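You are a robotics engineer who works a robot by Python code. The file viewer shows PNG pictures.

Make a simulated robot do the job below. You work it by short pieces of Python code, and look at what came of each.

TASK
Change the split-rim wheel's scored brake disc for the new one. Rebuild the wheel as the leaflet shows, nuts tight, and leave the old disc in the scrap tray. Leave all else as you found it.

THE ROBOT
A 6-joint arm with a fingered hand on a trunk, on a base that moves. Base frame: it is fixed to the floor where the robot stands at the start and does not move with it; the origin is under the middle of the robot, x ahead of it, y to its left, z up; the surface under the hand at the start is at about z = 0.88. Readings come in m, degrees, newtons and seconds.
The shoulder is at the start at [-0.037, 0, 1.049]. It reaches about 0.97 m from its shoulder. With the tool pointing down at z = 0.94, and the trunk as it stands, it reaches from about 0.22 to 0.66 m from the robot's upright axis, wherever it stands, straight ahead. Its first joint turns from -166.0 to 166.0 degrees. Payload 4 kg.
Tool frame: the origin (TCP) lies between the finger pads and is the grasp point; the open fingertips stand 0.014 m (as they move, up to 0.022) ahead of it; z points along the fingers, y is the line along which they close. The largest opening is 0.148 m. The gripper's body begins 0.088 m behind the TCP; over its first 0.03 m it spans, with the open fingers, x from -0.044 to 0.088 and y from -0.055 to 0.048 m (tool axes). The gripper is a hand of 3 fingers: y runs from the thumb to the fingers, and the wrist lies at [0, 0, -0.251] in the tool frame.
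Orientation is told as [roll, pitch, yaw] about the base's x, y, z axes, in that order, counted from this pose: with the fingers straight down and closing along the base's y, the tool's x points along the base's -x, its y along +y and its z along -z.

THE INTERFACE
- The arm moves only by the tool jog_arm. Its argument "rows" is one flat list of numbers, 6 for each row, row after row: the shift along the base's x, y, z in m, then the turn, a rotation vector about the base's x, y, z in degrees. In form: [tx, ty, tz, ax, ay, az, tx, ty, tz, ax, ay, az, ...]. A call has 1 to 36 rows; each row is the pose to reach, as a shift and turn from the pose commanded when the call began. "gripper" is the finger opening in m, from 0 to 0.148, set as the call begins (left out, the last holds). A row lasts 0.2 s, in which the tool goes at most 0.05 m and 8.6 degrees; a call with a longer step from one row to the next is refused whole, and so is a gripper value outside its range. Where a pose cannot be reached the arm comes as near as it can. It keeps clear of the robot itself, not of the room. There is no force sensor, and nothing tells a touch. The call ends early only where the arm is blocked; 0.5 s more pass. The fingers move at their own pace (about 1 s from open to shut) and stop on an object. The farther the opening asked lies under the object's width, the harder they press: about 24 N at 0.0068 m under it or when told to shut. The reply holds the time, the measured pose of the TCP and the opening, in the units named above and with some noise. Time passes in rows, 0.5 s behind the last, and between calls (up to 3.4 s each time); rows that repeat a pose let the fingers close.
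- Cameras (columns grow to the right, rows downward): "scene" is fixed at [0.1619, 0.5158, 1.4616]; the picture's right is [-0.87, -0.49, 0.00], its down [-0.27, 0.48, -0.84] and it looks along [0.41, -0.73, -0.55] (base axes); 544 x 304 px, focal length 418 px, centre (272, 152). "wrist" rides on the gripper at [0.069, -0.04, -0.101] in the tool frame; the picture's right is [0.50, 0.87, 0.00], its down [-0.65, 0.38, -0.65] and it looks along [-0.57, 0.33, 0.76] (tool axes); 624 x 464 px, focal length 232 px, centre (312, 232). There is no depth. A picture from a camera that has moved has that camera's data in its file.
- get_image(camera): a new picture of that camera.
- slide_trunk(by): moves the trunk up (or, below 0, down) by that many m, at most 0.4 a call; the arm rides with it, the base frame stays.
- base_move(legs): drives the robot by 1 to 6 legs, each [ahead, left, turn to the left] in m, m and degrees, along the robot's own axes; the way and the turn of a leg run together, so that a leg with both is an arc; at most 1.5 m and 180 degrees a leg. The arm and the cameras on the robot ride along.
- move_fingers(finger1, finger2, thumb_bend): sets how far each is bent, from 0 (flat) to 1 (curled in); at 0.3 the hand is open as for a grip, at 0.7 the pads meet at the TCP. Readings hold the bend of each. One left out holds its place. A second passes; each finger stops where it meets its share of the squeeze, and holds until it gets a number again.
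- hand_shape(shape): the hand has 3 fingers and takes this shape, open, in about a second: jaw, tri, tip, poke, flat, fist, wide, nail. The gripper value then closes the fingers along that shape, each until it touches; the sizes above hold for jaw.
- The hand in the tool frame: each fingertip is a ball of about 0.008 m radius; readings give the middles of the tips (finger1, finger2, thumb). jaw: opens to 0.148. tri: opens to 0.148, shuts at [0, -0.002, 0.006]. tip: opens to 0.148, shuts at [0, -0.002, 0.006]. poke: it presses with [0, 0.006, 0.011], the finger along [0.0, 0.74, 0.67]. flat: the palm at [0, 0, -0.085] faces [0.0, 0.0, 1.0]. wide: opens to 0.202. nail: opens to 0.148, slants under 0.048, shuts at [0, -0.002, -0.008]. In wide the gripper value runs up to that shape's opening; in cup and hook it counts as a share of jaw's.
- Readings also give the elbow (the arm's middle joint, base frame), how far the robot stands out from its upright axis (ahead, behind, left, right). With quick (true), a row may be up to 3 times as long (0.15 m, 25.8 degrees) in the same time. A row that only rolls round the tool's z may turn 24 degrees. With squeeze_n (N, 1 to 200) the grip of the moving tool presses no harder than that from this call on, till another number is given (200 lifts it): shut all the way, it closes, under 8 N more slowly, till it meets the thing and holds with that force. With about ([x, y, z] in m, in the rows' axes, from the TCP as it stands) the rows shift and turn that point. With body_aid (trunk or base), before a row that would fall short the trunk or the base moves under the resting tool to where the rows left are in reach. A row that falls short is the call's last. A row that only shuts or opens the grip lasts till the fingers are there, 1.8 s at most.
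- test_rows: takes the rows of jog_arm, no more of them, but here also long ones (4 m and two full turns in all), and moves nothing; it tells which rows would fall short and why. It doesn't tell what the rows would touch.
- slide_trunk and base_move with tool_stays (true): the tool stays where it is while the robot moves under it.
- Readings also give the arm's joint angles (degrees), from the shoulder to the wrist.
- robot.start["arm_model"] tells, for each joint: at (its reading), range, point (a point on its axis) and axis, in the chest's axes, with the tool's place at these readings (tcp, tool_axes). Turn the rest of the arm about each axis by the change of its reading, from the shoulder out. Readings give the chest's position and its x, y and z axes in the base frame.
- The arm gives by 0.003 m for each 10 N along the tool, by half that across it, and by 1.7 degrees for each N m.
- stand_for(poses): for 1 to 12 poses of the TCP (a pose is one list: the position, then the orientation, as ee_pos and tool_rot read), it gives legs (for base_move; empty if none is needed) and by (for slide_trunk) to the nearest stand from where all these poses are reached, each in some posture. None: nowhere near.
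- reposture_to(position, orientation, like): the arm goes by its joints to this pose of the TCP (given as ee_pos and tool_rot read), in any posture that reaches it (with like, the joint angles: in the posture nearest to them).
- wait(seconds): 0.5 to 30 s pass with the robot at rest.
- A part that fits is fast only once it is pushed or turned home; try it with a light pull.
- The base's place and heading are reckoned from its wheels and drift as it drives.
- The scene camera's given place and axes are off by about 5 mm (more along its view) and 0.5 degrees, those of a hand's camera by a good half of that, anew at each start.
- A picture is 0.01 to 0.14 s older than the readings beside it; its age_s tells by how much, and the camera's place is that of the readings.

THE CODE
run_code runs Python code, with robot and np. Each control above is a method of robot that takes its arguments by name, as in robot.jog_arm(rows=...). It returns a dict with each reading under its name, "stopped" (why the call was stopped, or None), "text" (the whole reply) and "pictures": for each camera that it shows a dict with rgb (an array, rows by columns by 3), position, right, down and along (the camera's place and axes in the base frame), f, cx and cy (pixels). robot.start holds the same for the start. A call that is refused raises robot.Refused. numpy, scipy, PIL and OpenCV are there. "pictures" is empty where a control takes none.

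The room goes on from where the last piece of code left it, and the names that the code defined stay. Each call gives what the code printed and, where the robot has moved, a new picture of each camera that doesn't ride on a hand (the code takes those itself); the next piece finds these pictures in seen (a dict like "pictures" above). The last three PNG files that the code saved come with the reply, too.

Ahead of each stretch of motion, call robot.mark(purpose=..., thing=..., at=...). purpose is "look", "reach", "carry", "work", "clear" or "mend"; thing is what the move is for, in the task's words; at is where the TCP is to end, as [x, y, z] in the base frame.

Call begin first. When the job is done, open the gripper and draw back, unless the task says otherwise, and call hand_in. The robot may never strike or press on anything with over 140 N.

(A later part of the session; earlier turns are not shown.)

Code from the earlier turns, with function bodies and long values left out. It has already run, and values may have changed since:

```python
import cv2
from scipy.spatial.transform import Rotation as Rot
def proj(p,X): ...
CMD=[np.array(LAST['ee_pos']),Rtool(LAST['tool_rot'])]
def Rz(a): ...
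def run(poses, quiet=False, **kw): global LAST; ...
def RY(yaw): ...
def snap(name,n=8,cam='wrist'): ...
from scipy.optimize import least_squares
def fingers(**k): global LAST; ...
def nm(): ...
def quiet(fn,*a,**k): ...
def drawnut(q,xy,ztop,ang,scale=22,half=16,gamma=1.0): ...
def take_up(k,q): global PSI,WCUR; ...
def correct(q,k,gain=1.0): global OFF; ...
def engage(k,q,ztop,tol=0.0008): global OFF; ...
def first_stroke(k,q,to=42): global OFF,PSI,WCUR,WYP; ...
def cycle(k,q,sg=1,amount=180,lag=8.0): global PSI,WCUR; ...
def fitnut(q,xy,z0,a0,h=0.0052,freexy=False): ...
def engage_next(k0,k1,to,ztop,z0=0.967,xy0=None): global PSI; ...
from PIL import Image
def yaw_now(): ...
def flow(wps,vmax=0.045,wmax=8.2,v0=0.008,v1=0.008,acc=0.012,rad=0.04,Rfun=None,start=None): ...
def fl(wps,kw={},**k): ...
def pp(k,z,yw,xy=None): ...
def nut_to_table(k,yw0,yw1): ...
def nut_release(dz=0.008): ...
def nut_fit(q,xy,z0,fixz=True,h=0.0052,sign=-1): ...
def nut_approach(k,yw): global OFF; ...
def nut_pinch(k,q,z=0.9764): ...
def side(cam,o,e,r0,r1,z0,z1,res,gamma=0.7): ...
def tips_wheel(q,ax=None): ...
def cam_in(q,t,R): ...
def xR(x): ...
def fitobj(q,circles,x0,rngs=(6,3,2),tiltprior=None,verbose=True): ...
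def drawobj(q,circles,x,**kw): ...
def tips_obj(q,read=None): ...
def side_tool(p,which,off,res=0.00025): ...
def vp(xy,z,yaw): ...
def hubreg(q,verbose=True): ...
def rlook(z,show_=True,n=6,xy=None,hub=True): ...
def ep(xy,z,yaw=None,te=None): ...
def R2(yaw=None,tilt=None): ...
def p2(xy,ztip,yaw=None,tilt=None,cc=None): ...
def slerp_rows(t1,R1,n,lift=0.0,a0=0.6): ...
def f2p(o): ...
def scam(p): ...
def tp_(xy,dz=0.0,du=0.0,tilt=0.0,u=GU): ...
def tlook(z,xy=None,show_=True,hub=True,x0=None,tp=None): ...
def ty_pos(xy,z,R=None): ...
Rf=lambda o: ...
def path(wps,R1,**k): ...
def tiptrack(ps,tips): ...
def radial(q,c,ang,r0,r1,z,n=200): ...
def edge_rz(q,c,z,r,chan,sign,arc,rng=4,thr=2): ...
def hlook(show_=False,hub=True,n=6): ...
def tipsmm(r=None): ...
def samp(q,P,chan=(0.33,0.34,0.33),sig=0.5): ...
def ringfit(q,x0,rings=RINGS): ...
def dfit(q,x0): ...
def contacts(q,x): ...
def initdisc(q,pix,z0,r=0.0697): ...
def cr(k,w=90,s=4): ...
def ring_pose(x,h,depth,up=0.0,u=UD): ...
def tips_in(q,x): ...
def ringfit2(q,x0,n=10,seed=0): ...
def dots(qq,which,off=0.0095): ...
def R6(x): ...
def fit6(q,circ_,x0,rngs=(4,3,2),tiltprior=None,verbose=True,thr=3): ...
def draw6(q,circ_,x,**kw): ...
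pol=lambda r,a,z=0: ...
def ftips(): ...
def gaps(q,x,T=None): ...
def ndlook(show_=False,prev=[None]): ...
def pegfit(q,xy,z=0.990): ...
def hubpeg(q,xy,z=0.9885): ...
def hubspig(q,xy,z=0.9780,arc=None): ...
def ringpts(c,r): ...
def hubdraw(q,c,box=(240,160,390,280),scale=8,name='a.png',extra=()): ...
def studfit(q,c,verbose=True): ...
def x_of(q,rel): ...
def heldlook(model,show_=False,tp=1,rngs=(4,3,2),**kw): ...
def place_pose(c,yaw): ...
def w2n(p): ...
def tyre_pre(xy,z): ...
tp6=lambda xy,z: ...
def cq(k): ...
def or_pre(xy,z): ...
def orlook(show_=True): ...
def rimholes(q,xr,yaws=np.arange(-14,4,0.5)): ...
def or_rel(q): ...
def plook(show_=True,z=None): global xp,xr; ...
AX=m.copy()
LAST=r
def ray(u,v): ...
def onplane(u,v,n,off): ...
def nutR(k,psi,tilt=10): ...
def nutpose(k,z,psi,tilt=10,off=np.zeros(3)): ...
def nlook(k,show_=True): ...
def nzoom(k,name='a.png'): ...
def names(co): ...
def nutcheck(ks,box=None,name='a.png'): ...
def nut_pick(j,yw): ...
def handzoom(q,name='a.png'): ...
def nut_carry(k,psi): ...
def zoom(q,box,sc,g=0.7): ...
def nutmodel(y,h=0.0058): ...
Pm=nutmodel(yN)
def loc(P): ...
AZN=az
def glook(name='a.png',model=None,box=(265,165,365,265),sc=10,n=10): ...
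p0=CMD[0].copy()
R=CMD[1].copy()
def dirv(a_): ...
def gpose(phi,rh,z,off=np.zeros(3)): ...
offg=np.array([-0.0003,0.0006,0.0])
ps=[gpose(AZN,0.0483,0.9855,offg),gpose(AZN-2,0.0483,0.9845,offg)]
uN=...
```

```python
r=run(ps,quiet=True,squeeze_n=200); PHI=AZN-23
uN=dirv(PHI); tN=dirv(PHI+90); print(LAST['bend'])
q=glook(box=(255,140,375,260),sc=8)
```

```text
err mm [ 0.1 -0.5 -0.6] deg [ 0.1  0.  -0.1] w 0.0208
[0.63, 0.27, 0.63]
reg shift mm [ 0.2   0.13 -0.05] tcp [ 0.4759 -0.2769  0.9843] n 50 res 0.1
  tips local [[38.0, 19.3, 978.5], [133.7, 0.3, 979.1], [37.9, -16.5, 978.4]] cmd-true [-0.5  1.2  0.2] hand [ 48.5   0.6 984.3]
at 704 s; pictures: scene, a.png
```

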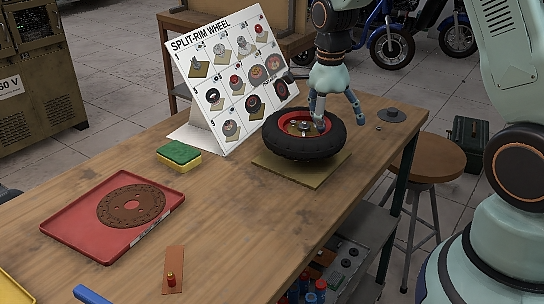

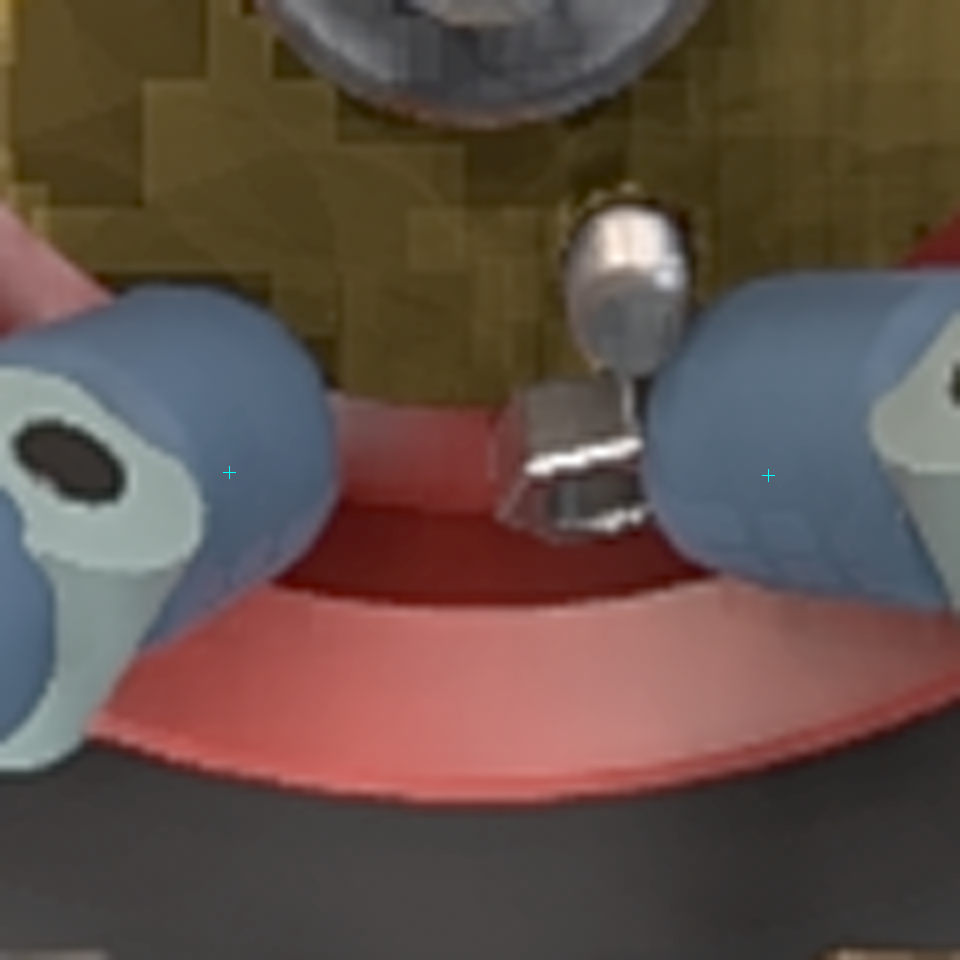

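```python
ps=[gpose(a_,0.0483,0.9845,offg) for a_ in np.linspace(PHI,-193,8)[1:]]
r=run(ps,quiet=True); PHI=-193
uN=dirv(PHI); tN=dirv(PHI+90); print(LAST['bend'])
q=glook(box=(285,165,355,235),sc=14,n=16)
```

```text
err mm [ 0.4  0.3 -0.3] deg [ 0.1  0.1 -0. ] w 0.0209
[0.63, 0.27, 0.63]
reg shift mm [-0.25  0.9   0.25] tcp [ 0.4671 -0.2359  0.985 ] n 51 res 0.1
  tips local [[38.5, 17.8, 979.1], [134.3, -0.9, 980.3], [38.5, -18.0, 979.1]] cmd-true [ 0.2 -0.5 -0.5] hand [ 49.   -0.9 985. ]
at 706 s; pictures: scene, a.png
```

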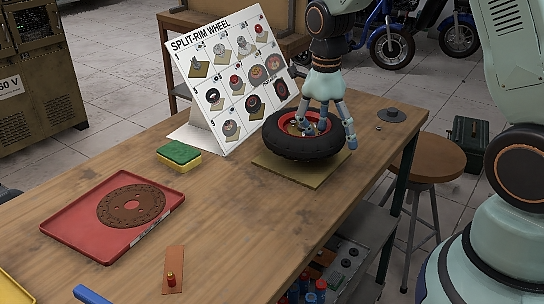

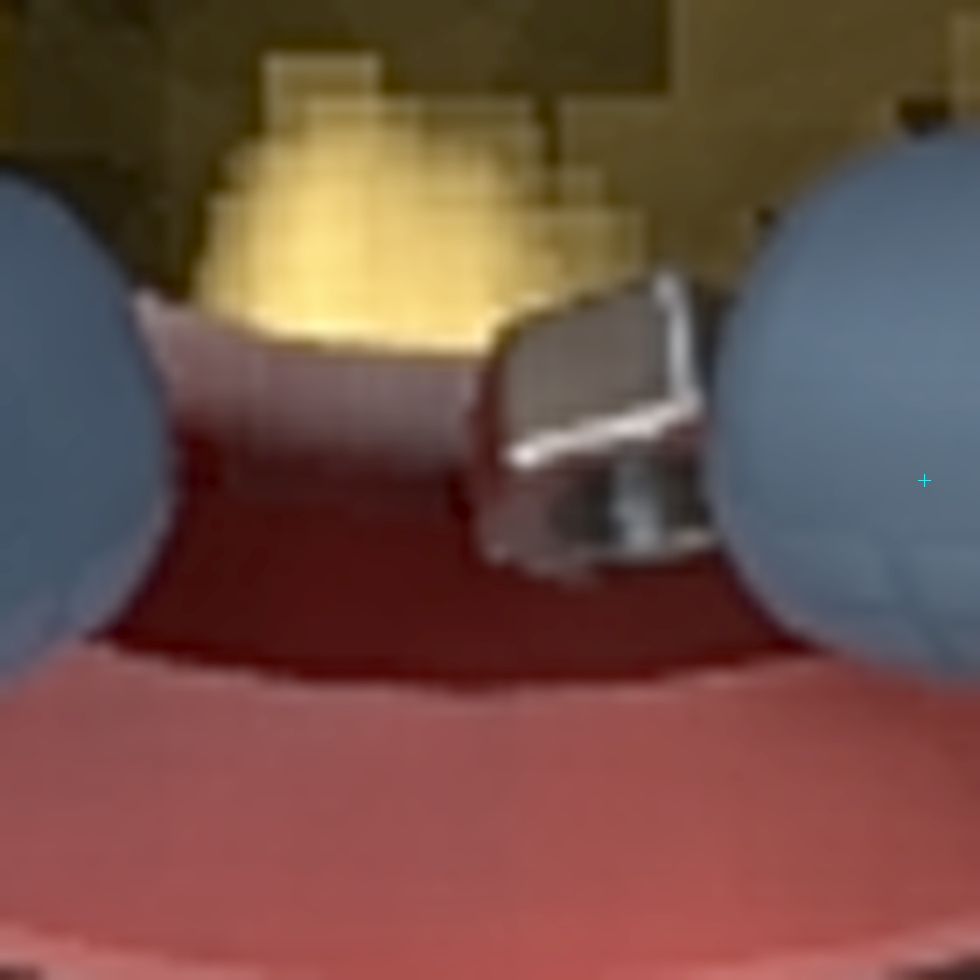

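```python
def fitgroove(q,U,idx,az0,box,sc,y0=None,constr=True):
    U=np.array(U)/sc+box[:2]
    if y0 is None:
        R_=Rot.from_rotvec(np.radians(38.6)*dirv(az0+90)).as_matrix()@Rz(az0+30)
        y0=np.r_[(np.r_[AX,0.9689]+0.0427*dirv(az0))*1000,Rot.from_matrix(R_).as_rotvec(degrees=True)]
    def f_(y):
        Pm=nutmodel(y); n_=Rot.from_rotvec(y[3:6],degrees=True).as_matrix()[:,2]; c_=y[:3]*1e-3
        u_=(c_[:2]-AX)/np.linalg.norm(c_[:2]-AX); e_=np.r_[AX+0.04*u_,0.9674]
        return np.r_[(proj(q,Pm[idx])-U).ravel(),((c_-e_)@n_-0.0029)*1000,(Pm[:,2].min()-0.9625)*700]
    s_=least_squares(f_,y0); y=s_.x; Pm=nutmodel(y); n_=Rot.from_rotvec(y[3:6],degrees=True).as_matrix()[:,2]; c_=y[:3]*1e-3
    a_=np.degrees(np.arctan2(*(c_[:2]-AX)[::-1])); print('cost',s_.cost,'r',np.linalg.norm(c_[:2]-AX),'az',a_,'z',c_[2],'tilt',np.degrees(np.arccos(n_[2])),'toward',np.degrees(np.arctan2(n_[1],n_[0])))
    print(np.round((Pm-np.r_[AX,0])@Rz(a_)*1000,1).tolist())
    im=zoom(q,box,sc)
    for i,u in enumerate((proj(q,Pm)-box[:2])*sc): cv2.circle(im,tuple(np.round(u).astype(int)),4,(0,255,0) if i<6 else (0,0,255),-1)
    Image.fromarray(im).save('a.png'); return y,Pm,a_
# vertices at az+30, 90, 150, 210, 270, 330
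yN,Pm,AZN=fitgroove(q,[(697,405),(512,460),(490,555),(585,582),(665,272),(497,328),(468,425)],[2,3,4,5,8,9,10],175,(285,165,355,235),14)
```

```text
cost 1.9678380024869897 r 0.04407254957134852 az 177.00322873558073 z 0.9683049680635626 tilt 29.437625551874127 toward -175.43560288694596
[[50.3, 5.0, 967.8], [44.1, 7.5, 971.1], [39.3, 2.7, 974.1], [40.7, -4.6, 973.9], [46.9, -7.1, 970.6], [51.6, -2.3, 967.6], [47.4, 4.6, 962.8], [41.3, 7.1, 966.0], [36.5, 2.3, 969.0], [37.9, -5.0, 968.8], [44.0, -7.5, 965.5], [48.8, -2.7, 962.5]]
at 706 s; pictures: a.png
```

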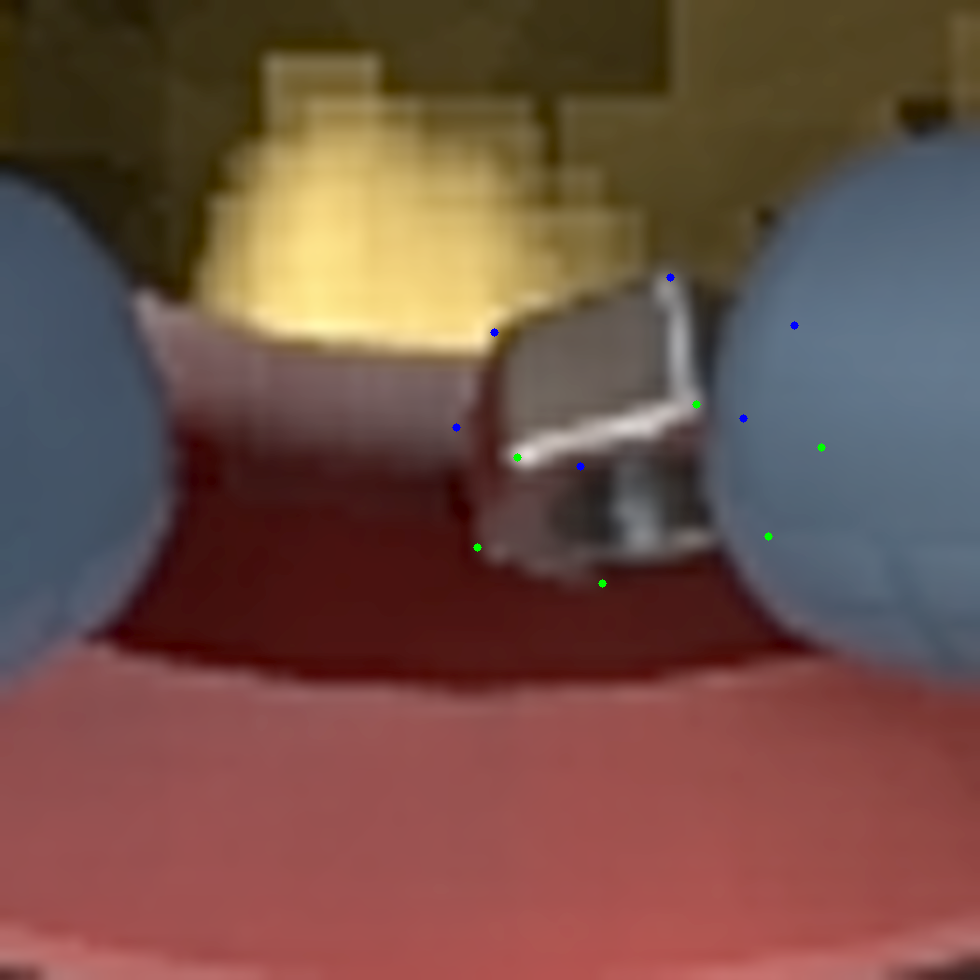

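```python
F1=np.array([0.0180,0.0104,0.0059]); print(tipsmm())
AZN=176.6; uN=dirv(AZN); tN=dirv(AZN+90)
def f1pose(x_,z_,tau=15,t_=0,off=np.zeros(3)):
    R=Rot.from_rotvec(-np.radians(tau)*dirv(PHI)).as_matrix()@RY(PHI-30)
    return np.r_[AX,z_]+x_*uN+t_*tN-R@F1+off,R
robot.mark(purpose='mend',thing='nut',at=[float(v) for v in f1pose(0.029,0.9805)[0]])
offg=np.array([0.0002,-0.0003,0])
ps=[f1pose(0.0412,0.983,2,0.0105,offg),f1pose(0.042,0.9865,8,0.006,offg),f1pose(0.0435,0.9865,15,0.001,offg),f1pose(0.0443,0.9835,15,0,offg)]
r=run(ps,quiet=True)
q=glook(box=(270,150,380,260),sc=9,model=Pm)
```

```text
[[18.5, 10.9, 5.8], [-73.9, 42.6, 4.9], [0.6, -20.1, 5.9]]
   err mm [-0.8  0.   0.3] deg [-0.3 -0.1  0.1] w 0.021
reg shift mm [0.69 0.12 0.1 ] tcp [ 0.4632 -0.2277  0.9942] n 48 res 0.1
  tips local [[44.9, 1.1, 983.9], [136.4, -32.5, 989.4], [39.1, -33.1, 992.9]] cmd-true [ 0.9  0.  -0.3] hand [ 52.6 -17.  994.2]
at 707 s; pictures: scene, a.png
```

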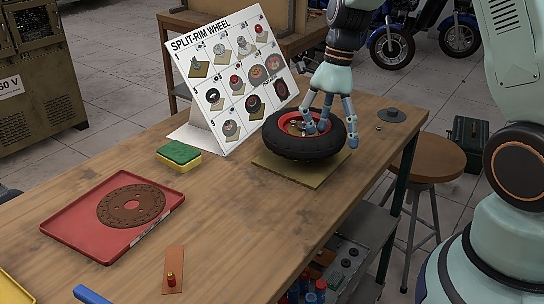

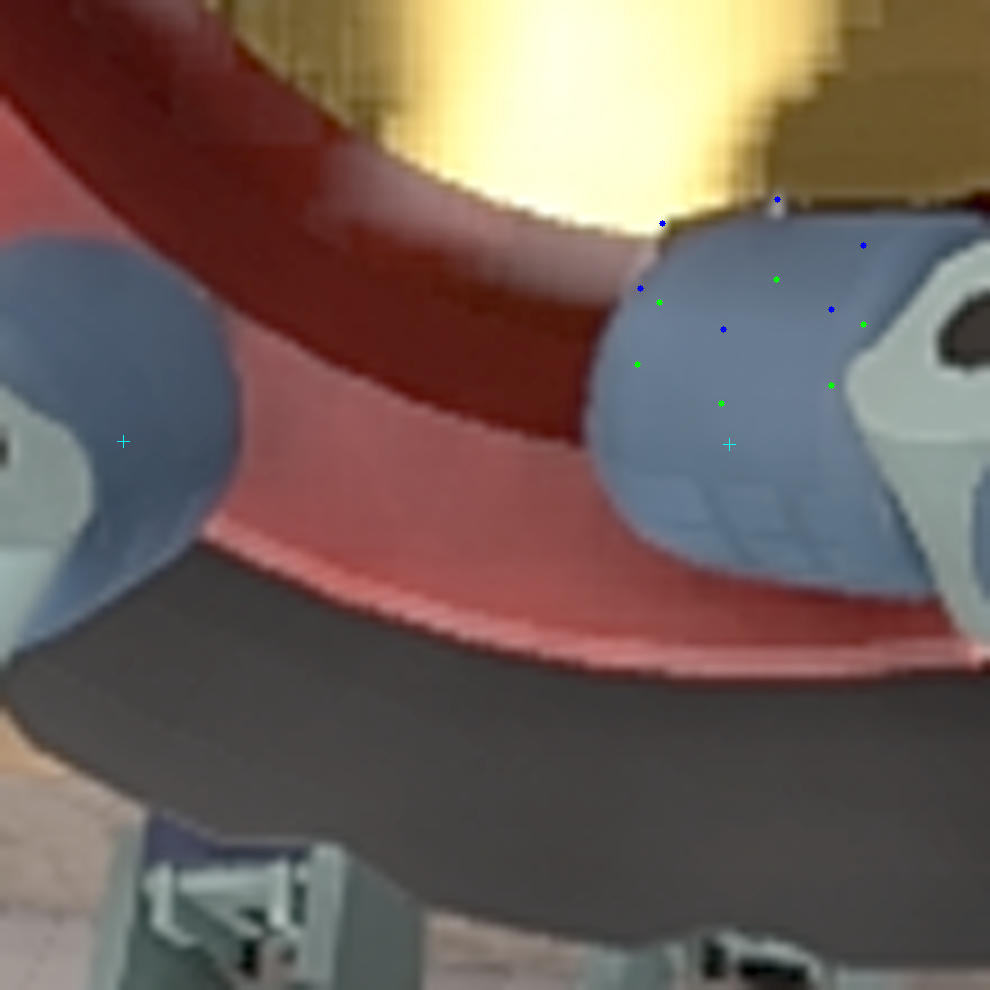

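```python
offg=np.array([0.0006,-0.0003,-0.0002])
ps=[f1pose(0.0445,0.9818,15,-0.0012,offg),f1pose(0.0435,0.9803,15,-0.0012,offg),f1pose(0.0412,0.9798,15,-0.0012,offg),f1pose(0.0385,0.9798,15,-0.0012,offg),f1pose(0.0355,0.9798,15,-0.0012,offg)]
r=run(ps,quiet=True); print(tipsmm())
q=glook(box=(285,150,385,250),sc=10,model=Pm)
```

```text
err mm [0.5 0.1 3. ] deg [-0.4  0.  -0. ] w 0.0196
[[19.0, 7.5, 5.9], [-73.9, 42.6, 4.9], [0.6, -20.1, 5.9]]
reg shift mm [-0.18  0.06 -0.14] tcp [ 0.473  -0.2277  0.9922] n 53 res 0.1
  tips local [[32.6, -1.7, 982.5], [126.7, -33.1, 987.3], [29.3, -33.7, 990.8]] cmd-true [ 0.3  0.7 -2.2] hand [ 42.8 -17.6 992.2]
at 709 s; pictures: scene, a.png
```

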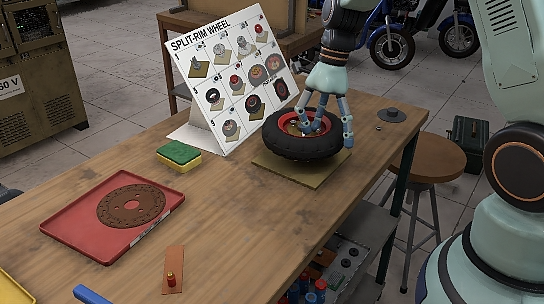

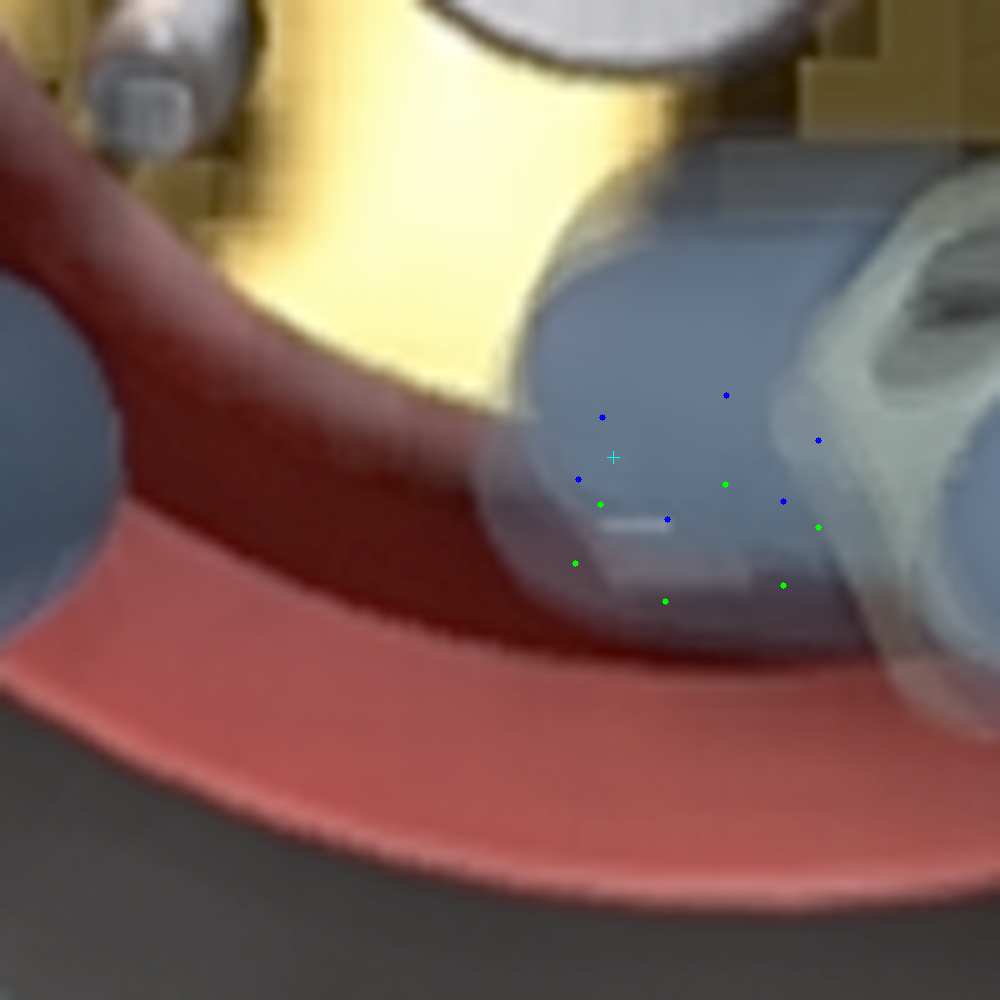

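```python
r=robot.get_image(camera='wrist'); print({k_:v for k_,v in r.items() if k_ in('time_s','fingertips','bend','ee_pos')})
if 'fingertips' in r: LAST=r
q=glook(box=(285,150,385,250),sc=10,model=Pm)
```

```text
{}
reg shift mm [-0.21  0.36 -1.39] tcp [ 0.4736 -0.2274  0.9908] n 54 res 0.13
  tips local [[32.1, -2.0, 981.0], [126.2, -33.3, 986.0], [28.9, -34.0, 989.4]] cmd-true [-0.2  0.4 -0.8] hand [ 42.3 -17.9 990.8]
at 709 s; pictures: a.png
```

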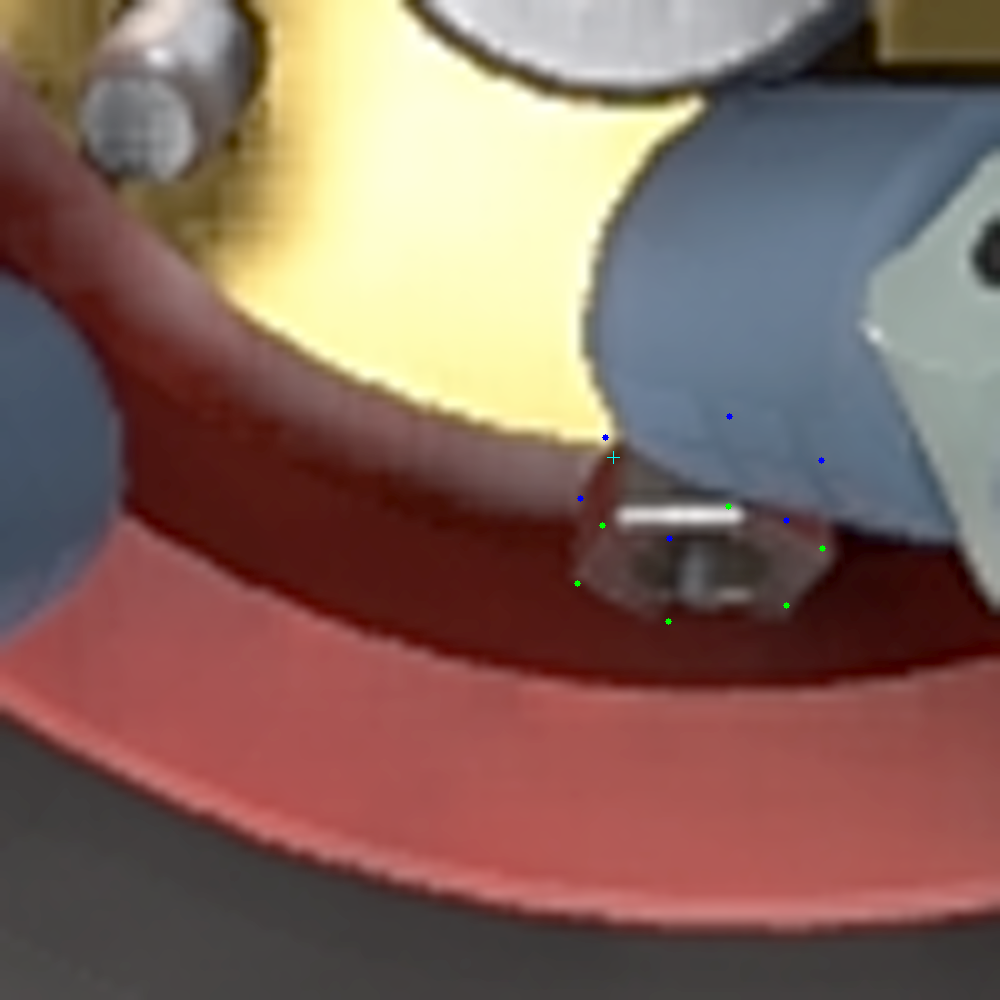

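```python
r=robot.wait(seconds=0.5); LAST=r; print(tipsmm(),r['bend'],r['ee_pos'])
q=glook(box=(285,150,385,250),sc=10,model=Pm)
```

```text
[[20.3, 13.3, 6.5], [-73.9, 42.6, 4.9], [0.6, -20.1, 5.9]] [0.61, 0.27, 0.63] [0.4749, -0.2265, 0.9902]
reg shift mm [ 0.31 -0.19 -0.32] tcp [ 0.4742 -0.2274  0.9898] n 56 res 0.11
  tips local [[34.0, 2.9, 977.9], [125.5, -33.3, 985.3], [28.2, -34.0, 988.4]] cmd-true [-0.9  0.4  0.2] hand [ 41.6 -17.9 989.8]
at 709 s; pictures: scene, a.png
```

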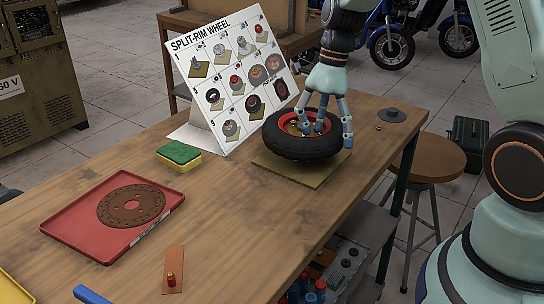

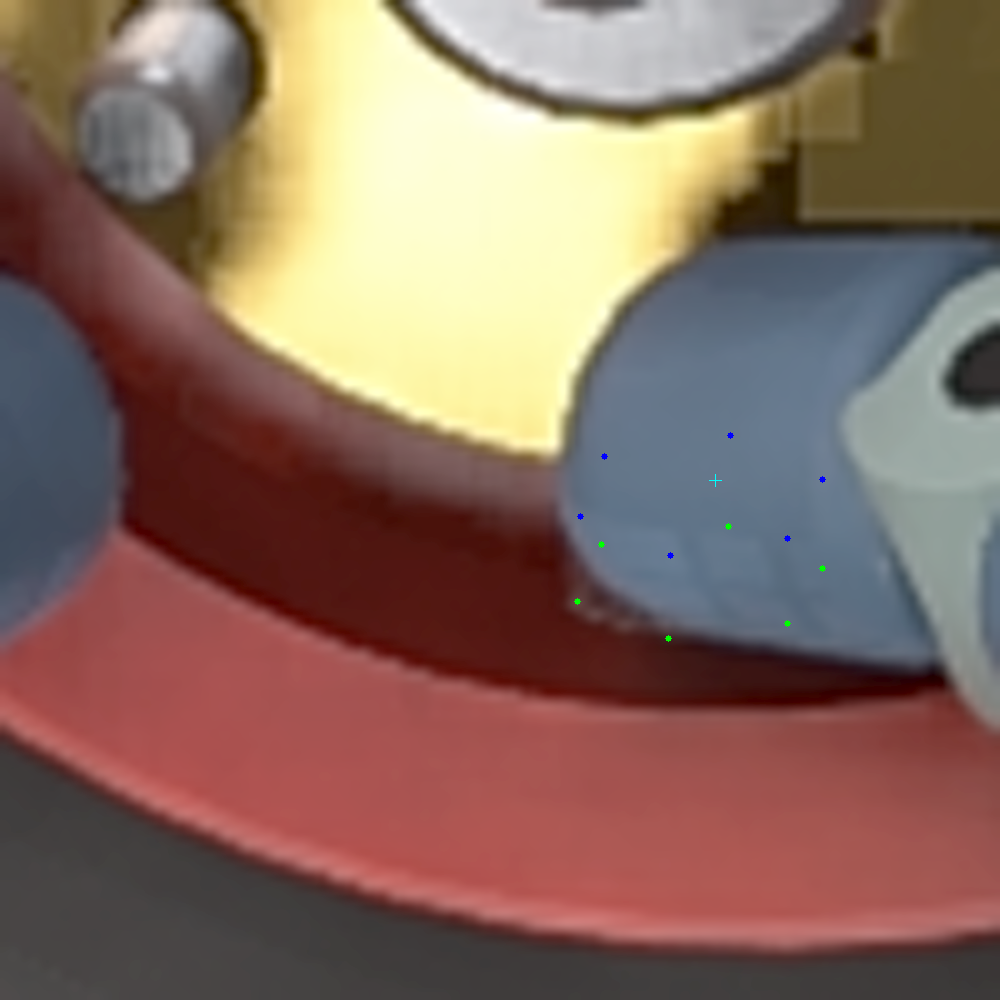

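```python
PHI0=PHI; PHI=-183.0; uN=dirv(PHI); tN=dirv(PHI+90)
t,R=gpose(PHI,0.0448,0.9915)
robot.mark(purpose='mend',thing='nut',at=[float(v) for v in t-[0,0,0.009]])
p0=CMD[0].copy()
ps=path([(p0+[0.001,0,0.007],0.2,0.006),(t+[0,0,0.003],0.9,0.008),(t,1.0,0.005)],R,v0=0.005,v1=0.003,rad=0.003)
r=run(ps,quiet=True); print(len(ps),tipsmm(),LAST['bend'])
q=glook(box=(280,160,350,230),sc=14,n=16,model=Pm)
```

```text
err mm [ 0.7 -1.6  1.7] deg [ 0.1  0.1 -0.3] w 0.0246
6 [[12.6, 16.4, 5.3], [-73.9, 42.6, 4.9], [0.6, -20.1, 5.9]] [0.64, 0.27, 0.63]
reg shift mm [0.14 0.43 0.35] tcp [ 0.4701 -0.2472  0.9927] n 51 res 0.08
  tips local [[41.9, 22.3, 987.5], [129.9, 1.3, 988.0], [33.9, -15.3, 986.8]] cmd-true [-0.2  1.8 -1.2] hand [ 44.6   1.7 992.7]
at 711 s; pictures: scene, a.png
```

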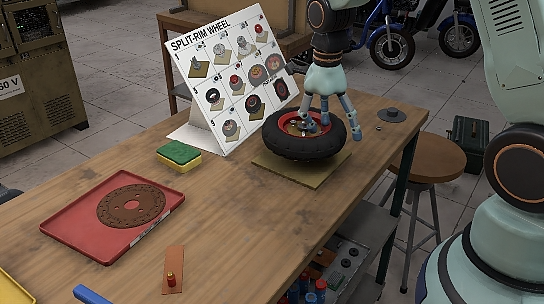

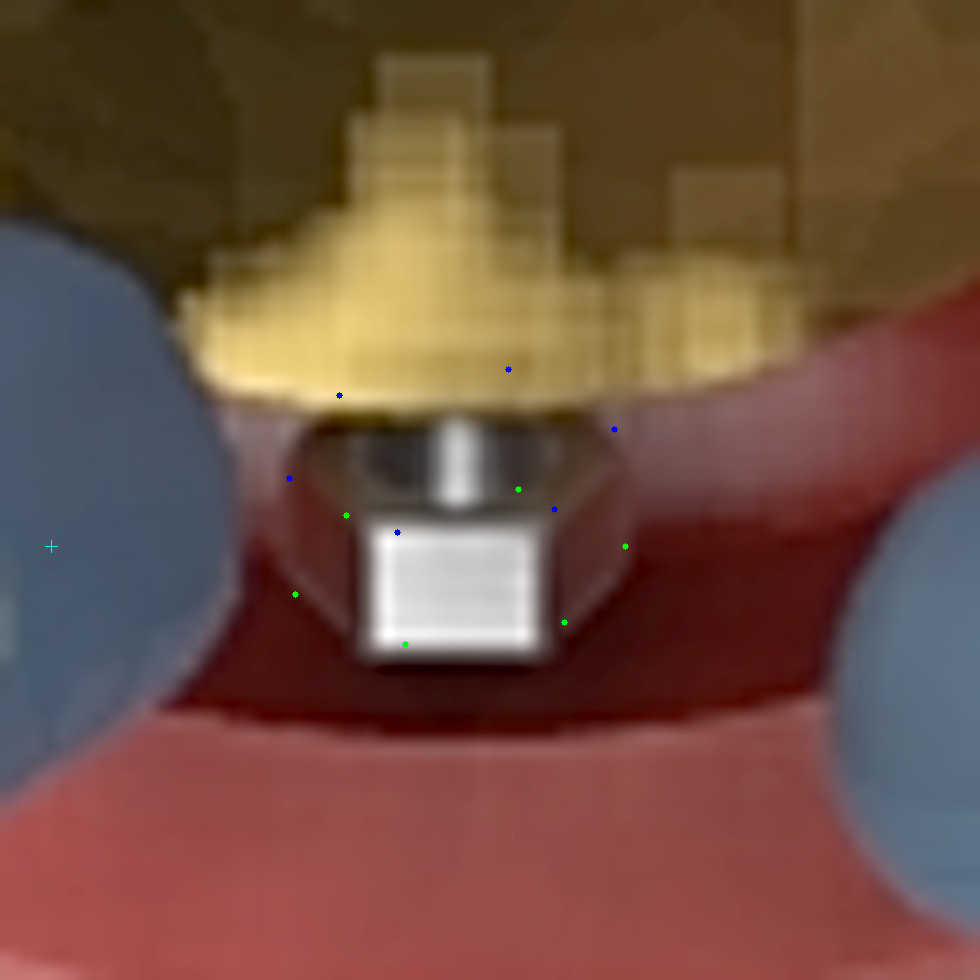

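```python
for i in range(3):
    r=robot.wait(seconds=0.5); LAST=r; print(r['time_s'],tipsmm(),r['bend'])
q=glook(box=(270,150,370,250),sc=10,n=16)
s=snap(nm(),12,'scene'); Image.fromarray(zoom(s,(275,85,365,150),12)).save('b.png')
```

```text
711.5 [[12.6, 16.4, 5.3], [-73.9, 42.6, 4.9], [0.6, -20.1, 5.9]] [0.64, 0.27, 0.63]
712.0 [[12.6, 16.4, 5.3], [-73.9, 42.6, 4.9], [0.6, -20.1, 5.9]] [0.64, 0.27, 0.63]
712.5 [[12.6, 16.4, 5.3], [-73.9, 42.6, 4.9], [0.6, -20.1, 5.9]] [0.64, 0.27, 0.63]
reg shift mm [0.24 0.32 0.36] tcp [ 0.4703 -0.2474  0.9928] n 52 res 0.11
  tips local [[41.8, 22.5, 987.5], [129.7, 1.5, 988.0], [33.8, -15.1, 986.8]] cmd-true [-0.3  2.  -1.3] hand [ 44.4   1.9 992.8]
at 713 s; pictures: scene, a.png, b.png
```

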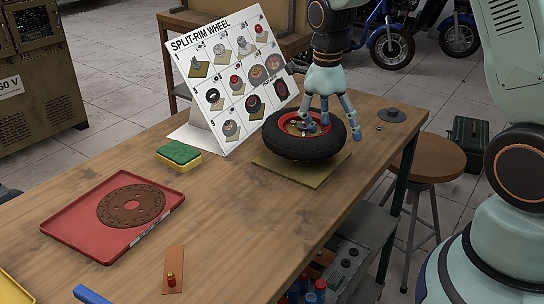

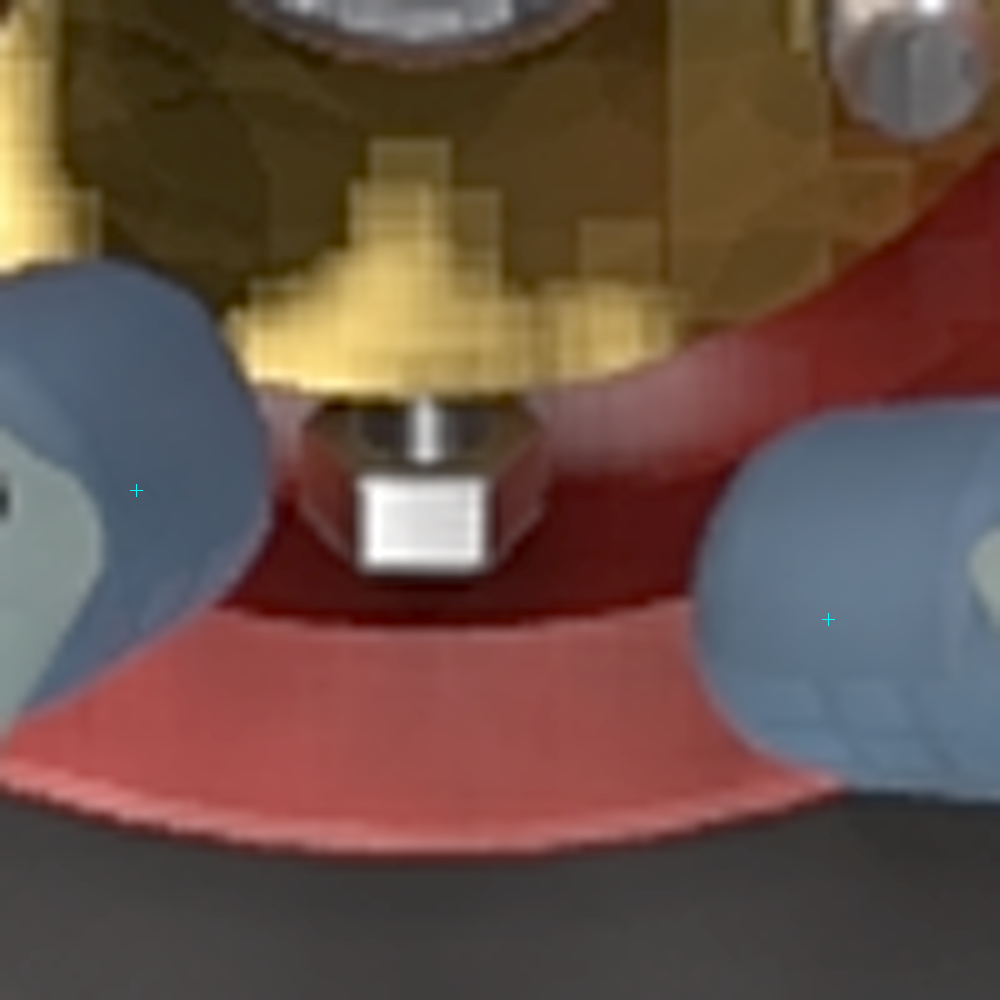

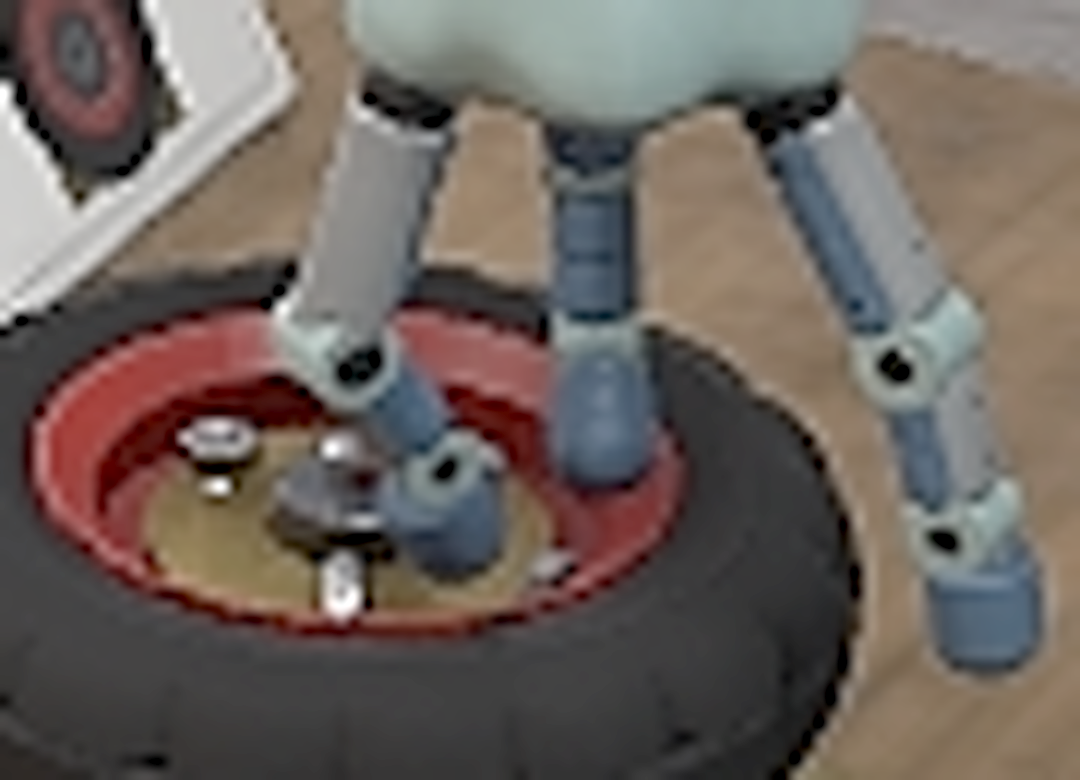

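```python
def bpz(q,uv,z):
    d=np.array(q['along'])+np.array(q['right'])*(uv[0]-q['cx'])/q['f']+np.array(q['down'])*(uv[1]-q['cy'])/q['f']
    return q['position']+d*(z-q['position'][2])/d[2]
for uv in [(360,477),(489,477),(360,572),(489,572)]:
    print(np.round(loc(bpz(q,np.array(uv)/10+[270,150],0.9755))[0],1))
for uv in [(302,435),(300,500),(550,435),(548,497)]:
    print('corner',np.round(loc(bpz(q,np.array(uv)/10+[270,150],0.969))[0],1))
print('plate edge',np.round(loc(bpz(q,np.array((430,395))/10+[270,150],0.9674))[0],1),'wall edge',np.round(loc(bpz(q,np.array((430,630))/10+[270,150],0.9753))[0],1))
```

```text
[ 40.2  -3.6 975.5]
[ 40.2   4.  975.5]
[ 46.9  -3.7 975.5]
[ 46.9   4.1 975.5]
corner [ 41.3  -7.3 969. ]
corner [ 46.   -7.6 969. ]
corner [ 41.3   7.8 969. ]
corner [ 45.8   7.9 969. ]
plate edge [ 39.5   0.5 967.4] wall edge [ 51.4   0.5 975.3]
at 713 s; pictures: none, as the robot has not moved
```

```python
r=fingers(finger1=0.625,thumb_bend=0.625)
offg=np.array([-0.0003,0.0008,-0.0006])
if abs(LAST['fingertips'][0][1]-LAST['fingertips'][0][0]*0.577)<0.002:
    ps=[gpose(PHI,0.0472,0.9885,offg),gpose(PHI,0.0478,0.9852,offg),gpose(PHI,0.0478,0.9832,offg)]
    r=run(ps,quiet=True); print(tipsmm())
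q=glook(box=(270,160,370,260),sc=10,n=10)
def upright(q,pts,box,sc,z=0.9755):
    for uv in pts: print(np.round(loc(bpz(q,np.array(uv)/sc+box[:2],z))[0],1))
```

```text
fingers None [0.62, 0.27, 0.62] [[20.3, 11.7, 5.1], [-73.9, 42.6, 4.9], [-1.0, -22.9, 5.9]] [0.4707, -0.2472, 0.9932]
   err mm [ 0.1 -1.1  1.1] deg [ 0.1  0.2 -0.2] w 0.0245
[[20.3, 11.7, 5.1], [-73.9, 42.6, 4.9], [-1.0, -22.9, 5.9]]
reg shift mm [ 0.16  0.73 -0.25] tcp [ 0.4671 -0.2456  0.9828] n 51 res 0.1
  tips local [[36.0, 20.6, 977.7], [133.0, -0.2, 978.1], [37.0, -20.0, 976.9]] cmd-true [-0.4  1.1 -0.2] hand [ 47.6   0.3 982.8]
at 714 s; pictures: scene, a.png
```

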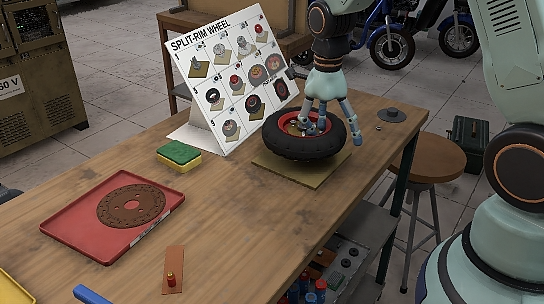

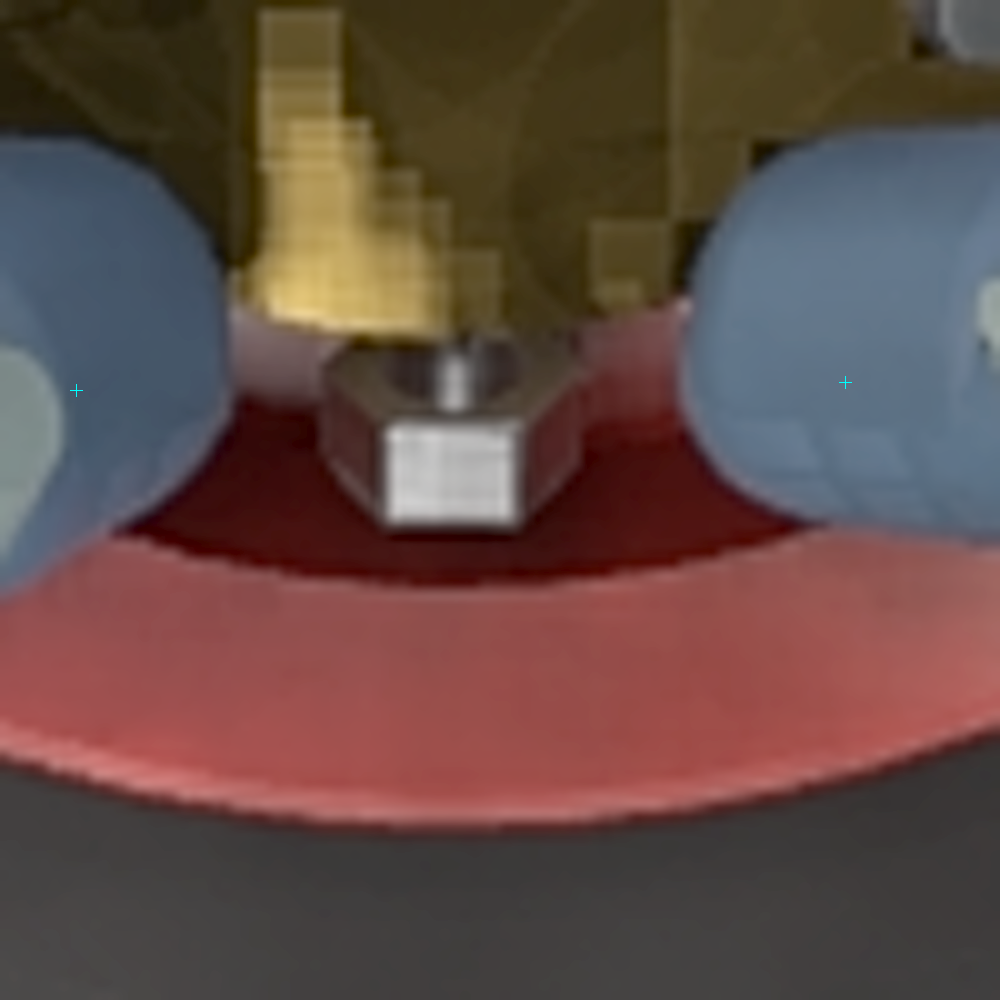

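```python
r=fingers(finger1=0.674,thumb_bend=0.674)
q=glook(box=(280,170,350,240),sc=14,n=10)
```

```text
fingers None [0.67, 0.27, 0.66] [[12.1, 6.7, 5.7], [-73.9, 42.6, 4.9], [0.0, -14.2, 6.1]] [0.4668, -0.2456, 0.984]
reg shift mm [ 0.15  0.71 -0.22] tcp [ 0.4671 -0.2456  0.9831] n 50 res 0.09
  tips local [[40.6, 12.2, 977.4], [133.0, -0.1, 978.4], [40.5, -11.9, 977.0]] cmd-true [-0.4  1.1 -0.5] hand [ 47.7   0.3 983.1]
at 715 s; pictures: scene, a.png
```

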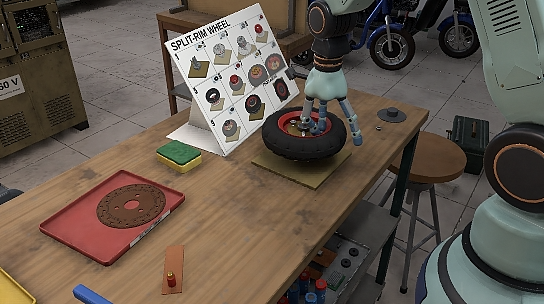

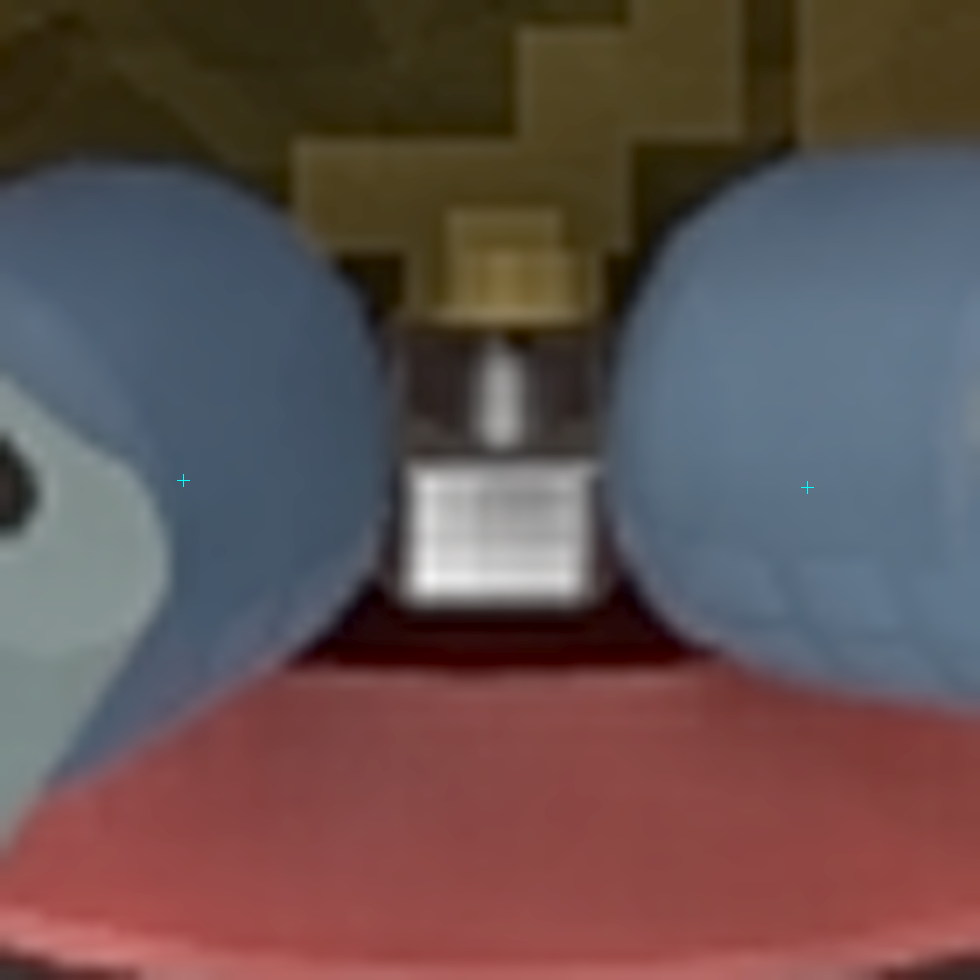

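```python
p0=CMD[0].copy(); R=CMD[1].copy()
r=run([(p0+[0,0,0.0015],R),(p0+[0,0,0.004],R),(p0+[0,0,0.007],R)],quiet=True); print(LAST['bend'],tipsmm())
q=glook(box=(280,170,350,240),sc=14,n=10)
```

```text
err mm [-1.4 -0.5  1.8] deg [ 0.1  0.1 -0.2] w 0.0087
[0.67, 0.27, 0.66] [[12.1, 5.9, 6.6], [-73.9, 42.6, 4.9], [0.0, -14.2, 6.1]]
reg shift mm [ 0.45 -0.29 -0.24] tcp [ 0.4656 -0.2454  0.9909] n 50 res 0.11
  tips local [[41.7, 11.3, 984.3], [134.5, -0.2, 986.1], [42.0, -12.1, 984.7]] cmd-true [ 1.1  0.9 -1.3] hand [ 49.1   0.1 990.9]
at 716 s; pictures: scene, a.png
```

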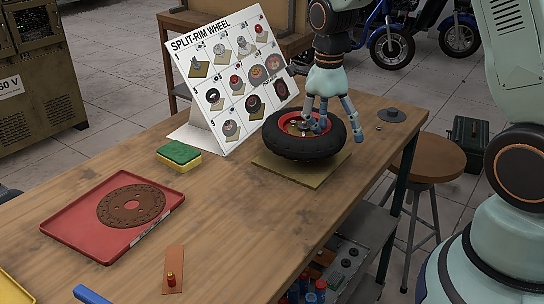

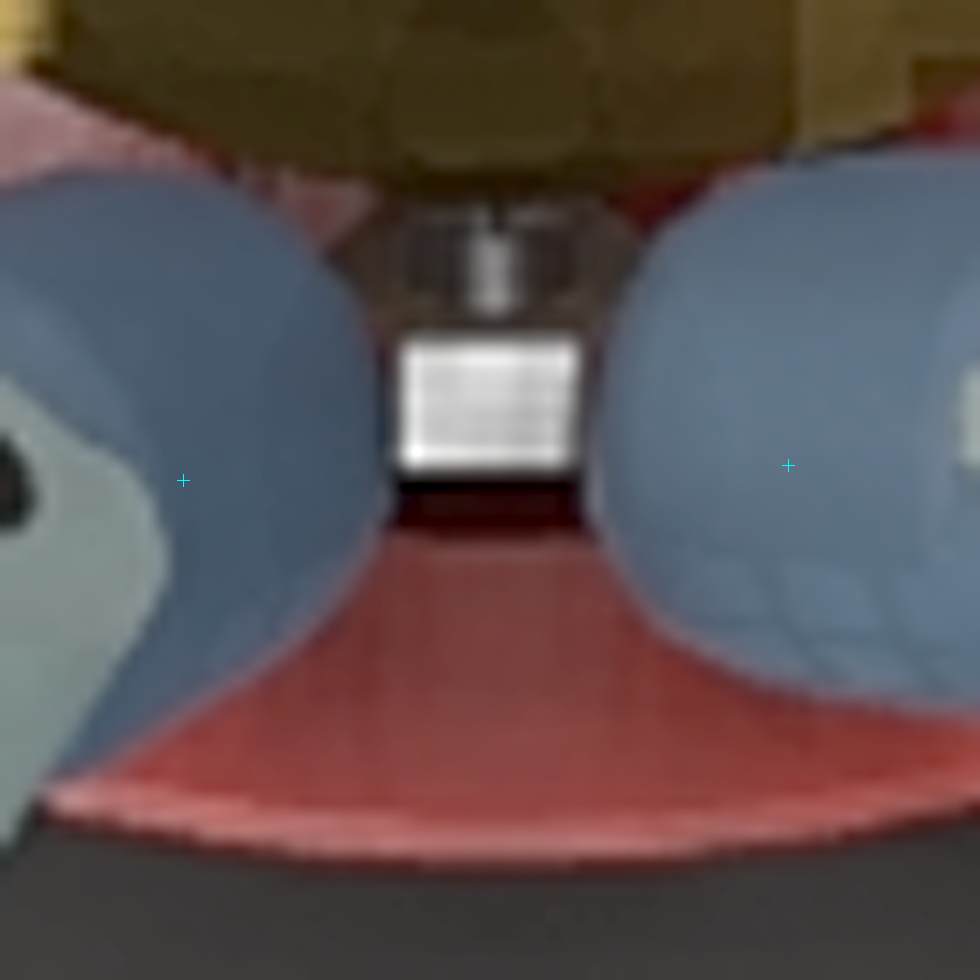

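```python
upright(q,[(398,338),(582,338),(398,473),(582,473)],(280,170),14)
r=fingers(finger1=0.645,thumb_bend=0.645)
ps=[gpose(PHI,0.0482,0.986,offg),gpose(PHI,0.0482,0.9831,offg)]
r=run(ps,quiet=True); print(tipsmm())
q=glook(box=(280,170,350,240),sc=14,n=6,name='b.png')
r=fingers(finger1=0.692,thumb_bend=0.692)
q=glook(box=(280,170,350,240),sc=14,n=10)
```

```text
[ 41.3  -3.9 975.5]
[ 41.3   3.6 975.5]
[ 47.9  -4.  975.5]
[ 47.9   3.8 975.5]
  fingers None [0.64, 0.27, 0.64] [[17.2, 9.2, 6.1], [-73.9, 42.6, 4.9], [-0.2, -18.6, 7.0]] [0.4653, -0.245, 0.9913]
   err mm [-0.4 -0.7  1.3] deg [ 0.   0.2 -0.2] w 0.0178
[[17.2, 9.2, 6.1], [-73.9, 42.6, 4.9], [-0.2, -18.6, 7.0]]
reg shift mm [ 1.07  0.23 -0.55] tcp [ 0.4667 -0.2447  0.983 ] n 51 res 0.09
  tips local [[37.9, 16.0, 976.9], [133.4, -0.9, 978.4], [39.0, -16.8, 976.0]] cmd-true [-0.4  0.2 -0.5] hand [ 48.1  -0.6 983. ]
  fingers None [0.68, 0.27, 0.69] [[9.2, 5.4, 7.1], [-73.9, 42.6, 4.9], [0.3, -8.4, 6.1]] [0.4672, -0.2448, 0.9844]
reg shift mm [1.08 0.87 0.21] tcp [ 0.4672 -0.2446  0.9843] n 49 res 0.12
  tips local [[42.4, 8.6, 977.2], [132.9, -1.1, 979.4], [43.1, -7.8, 978.2]] cmd-true [-0.9  0.1 -1.8] hand [ 47.6  -0.7 984.3]
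at 719 s; pictures: scene, b.png, a.png
```

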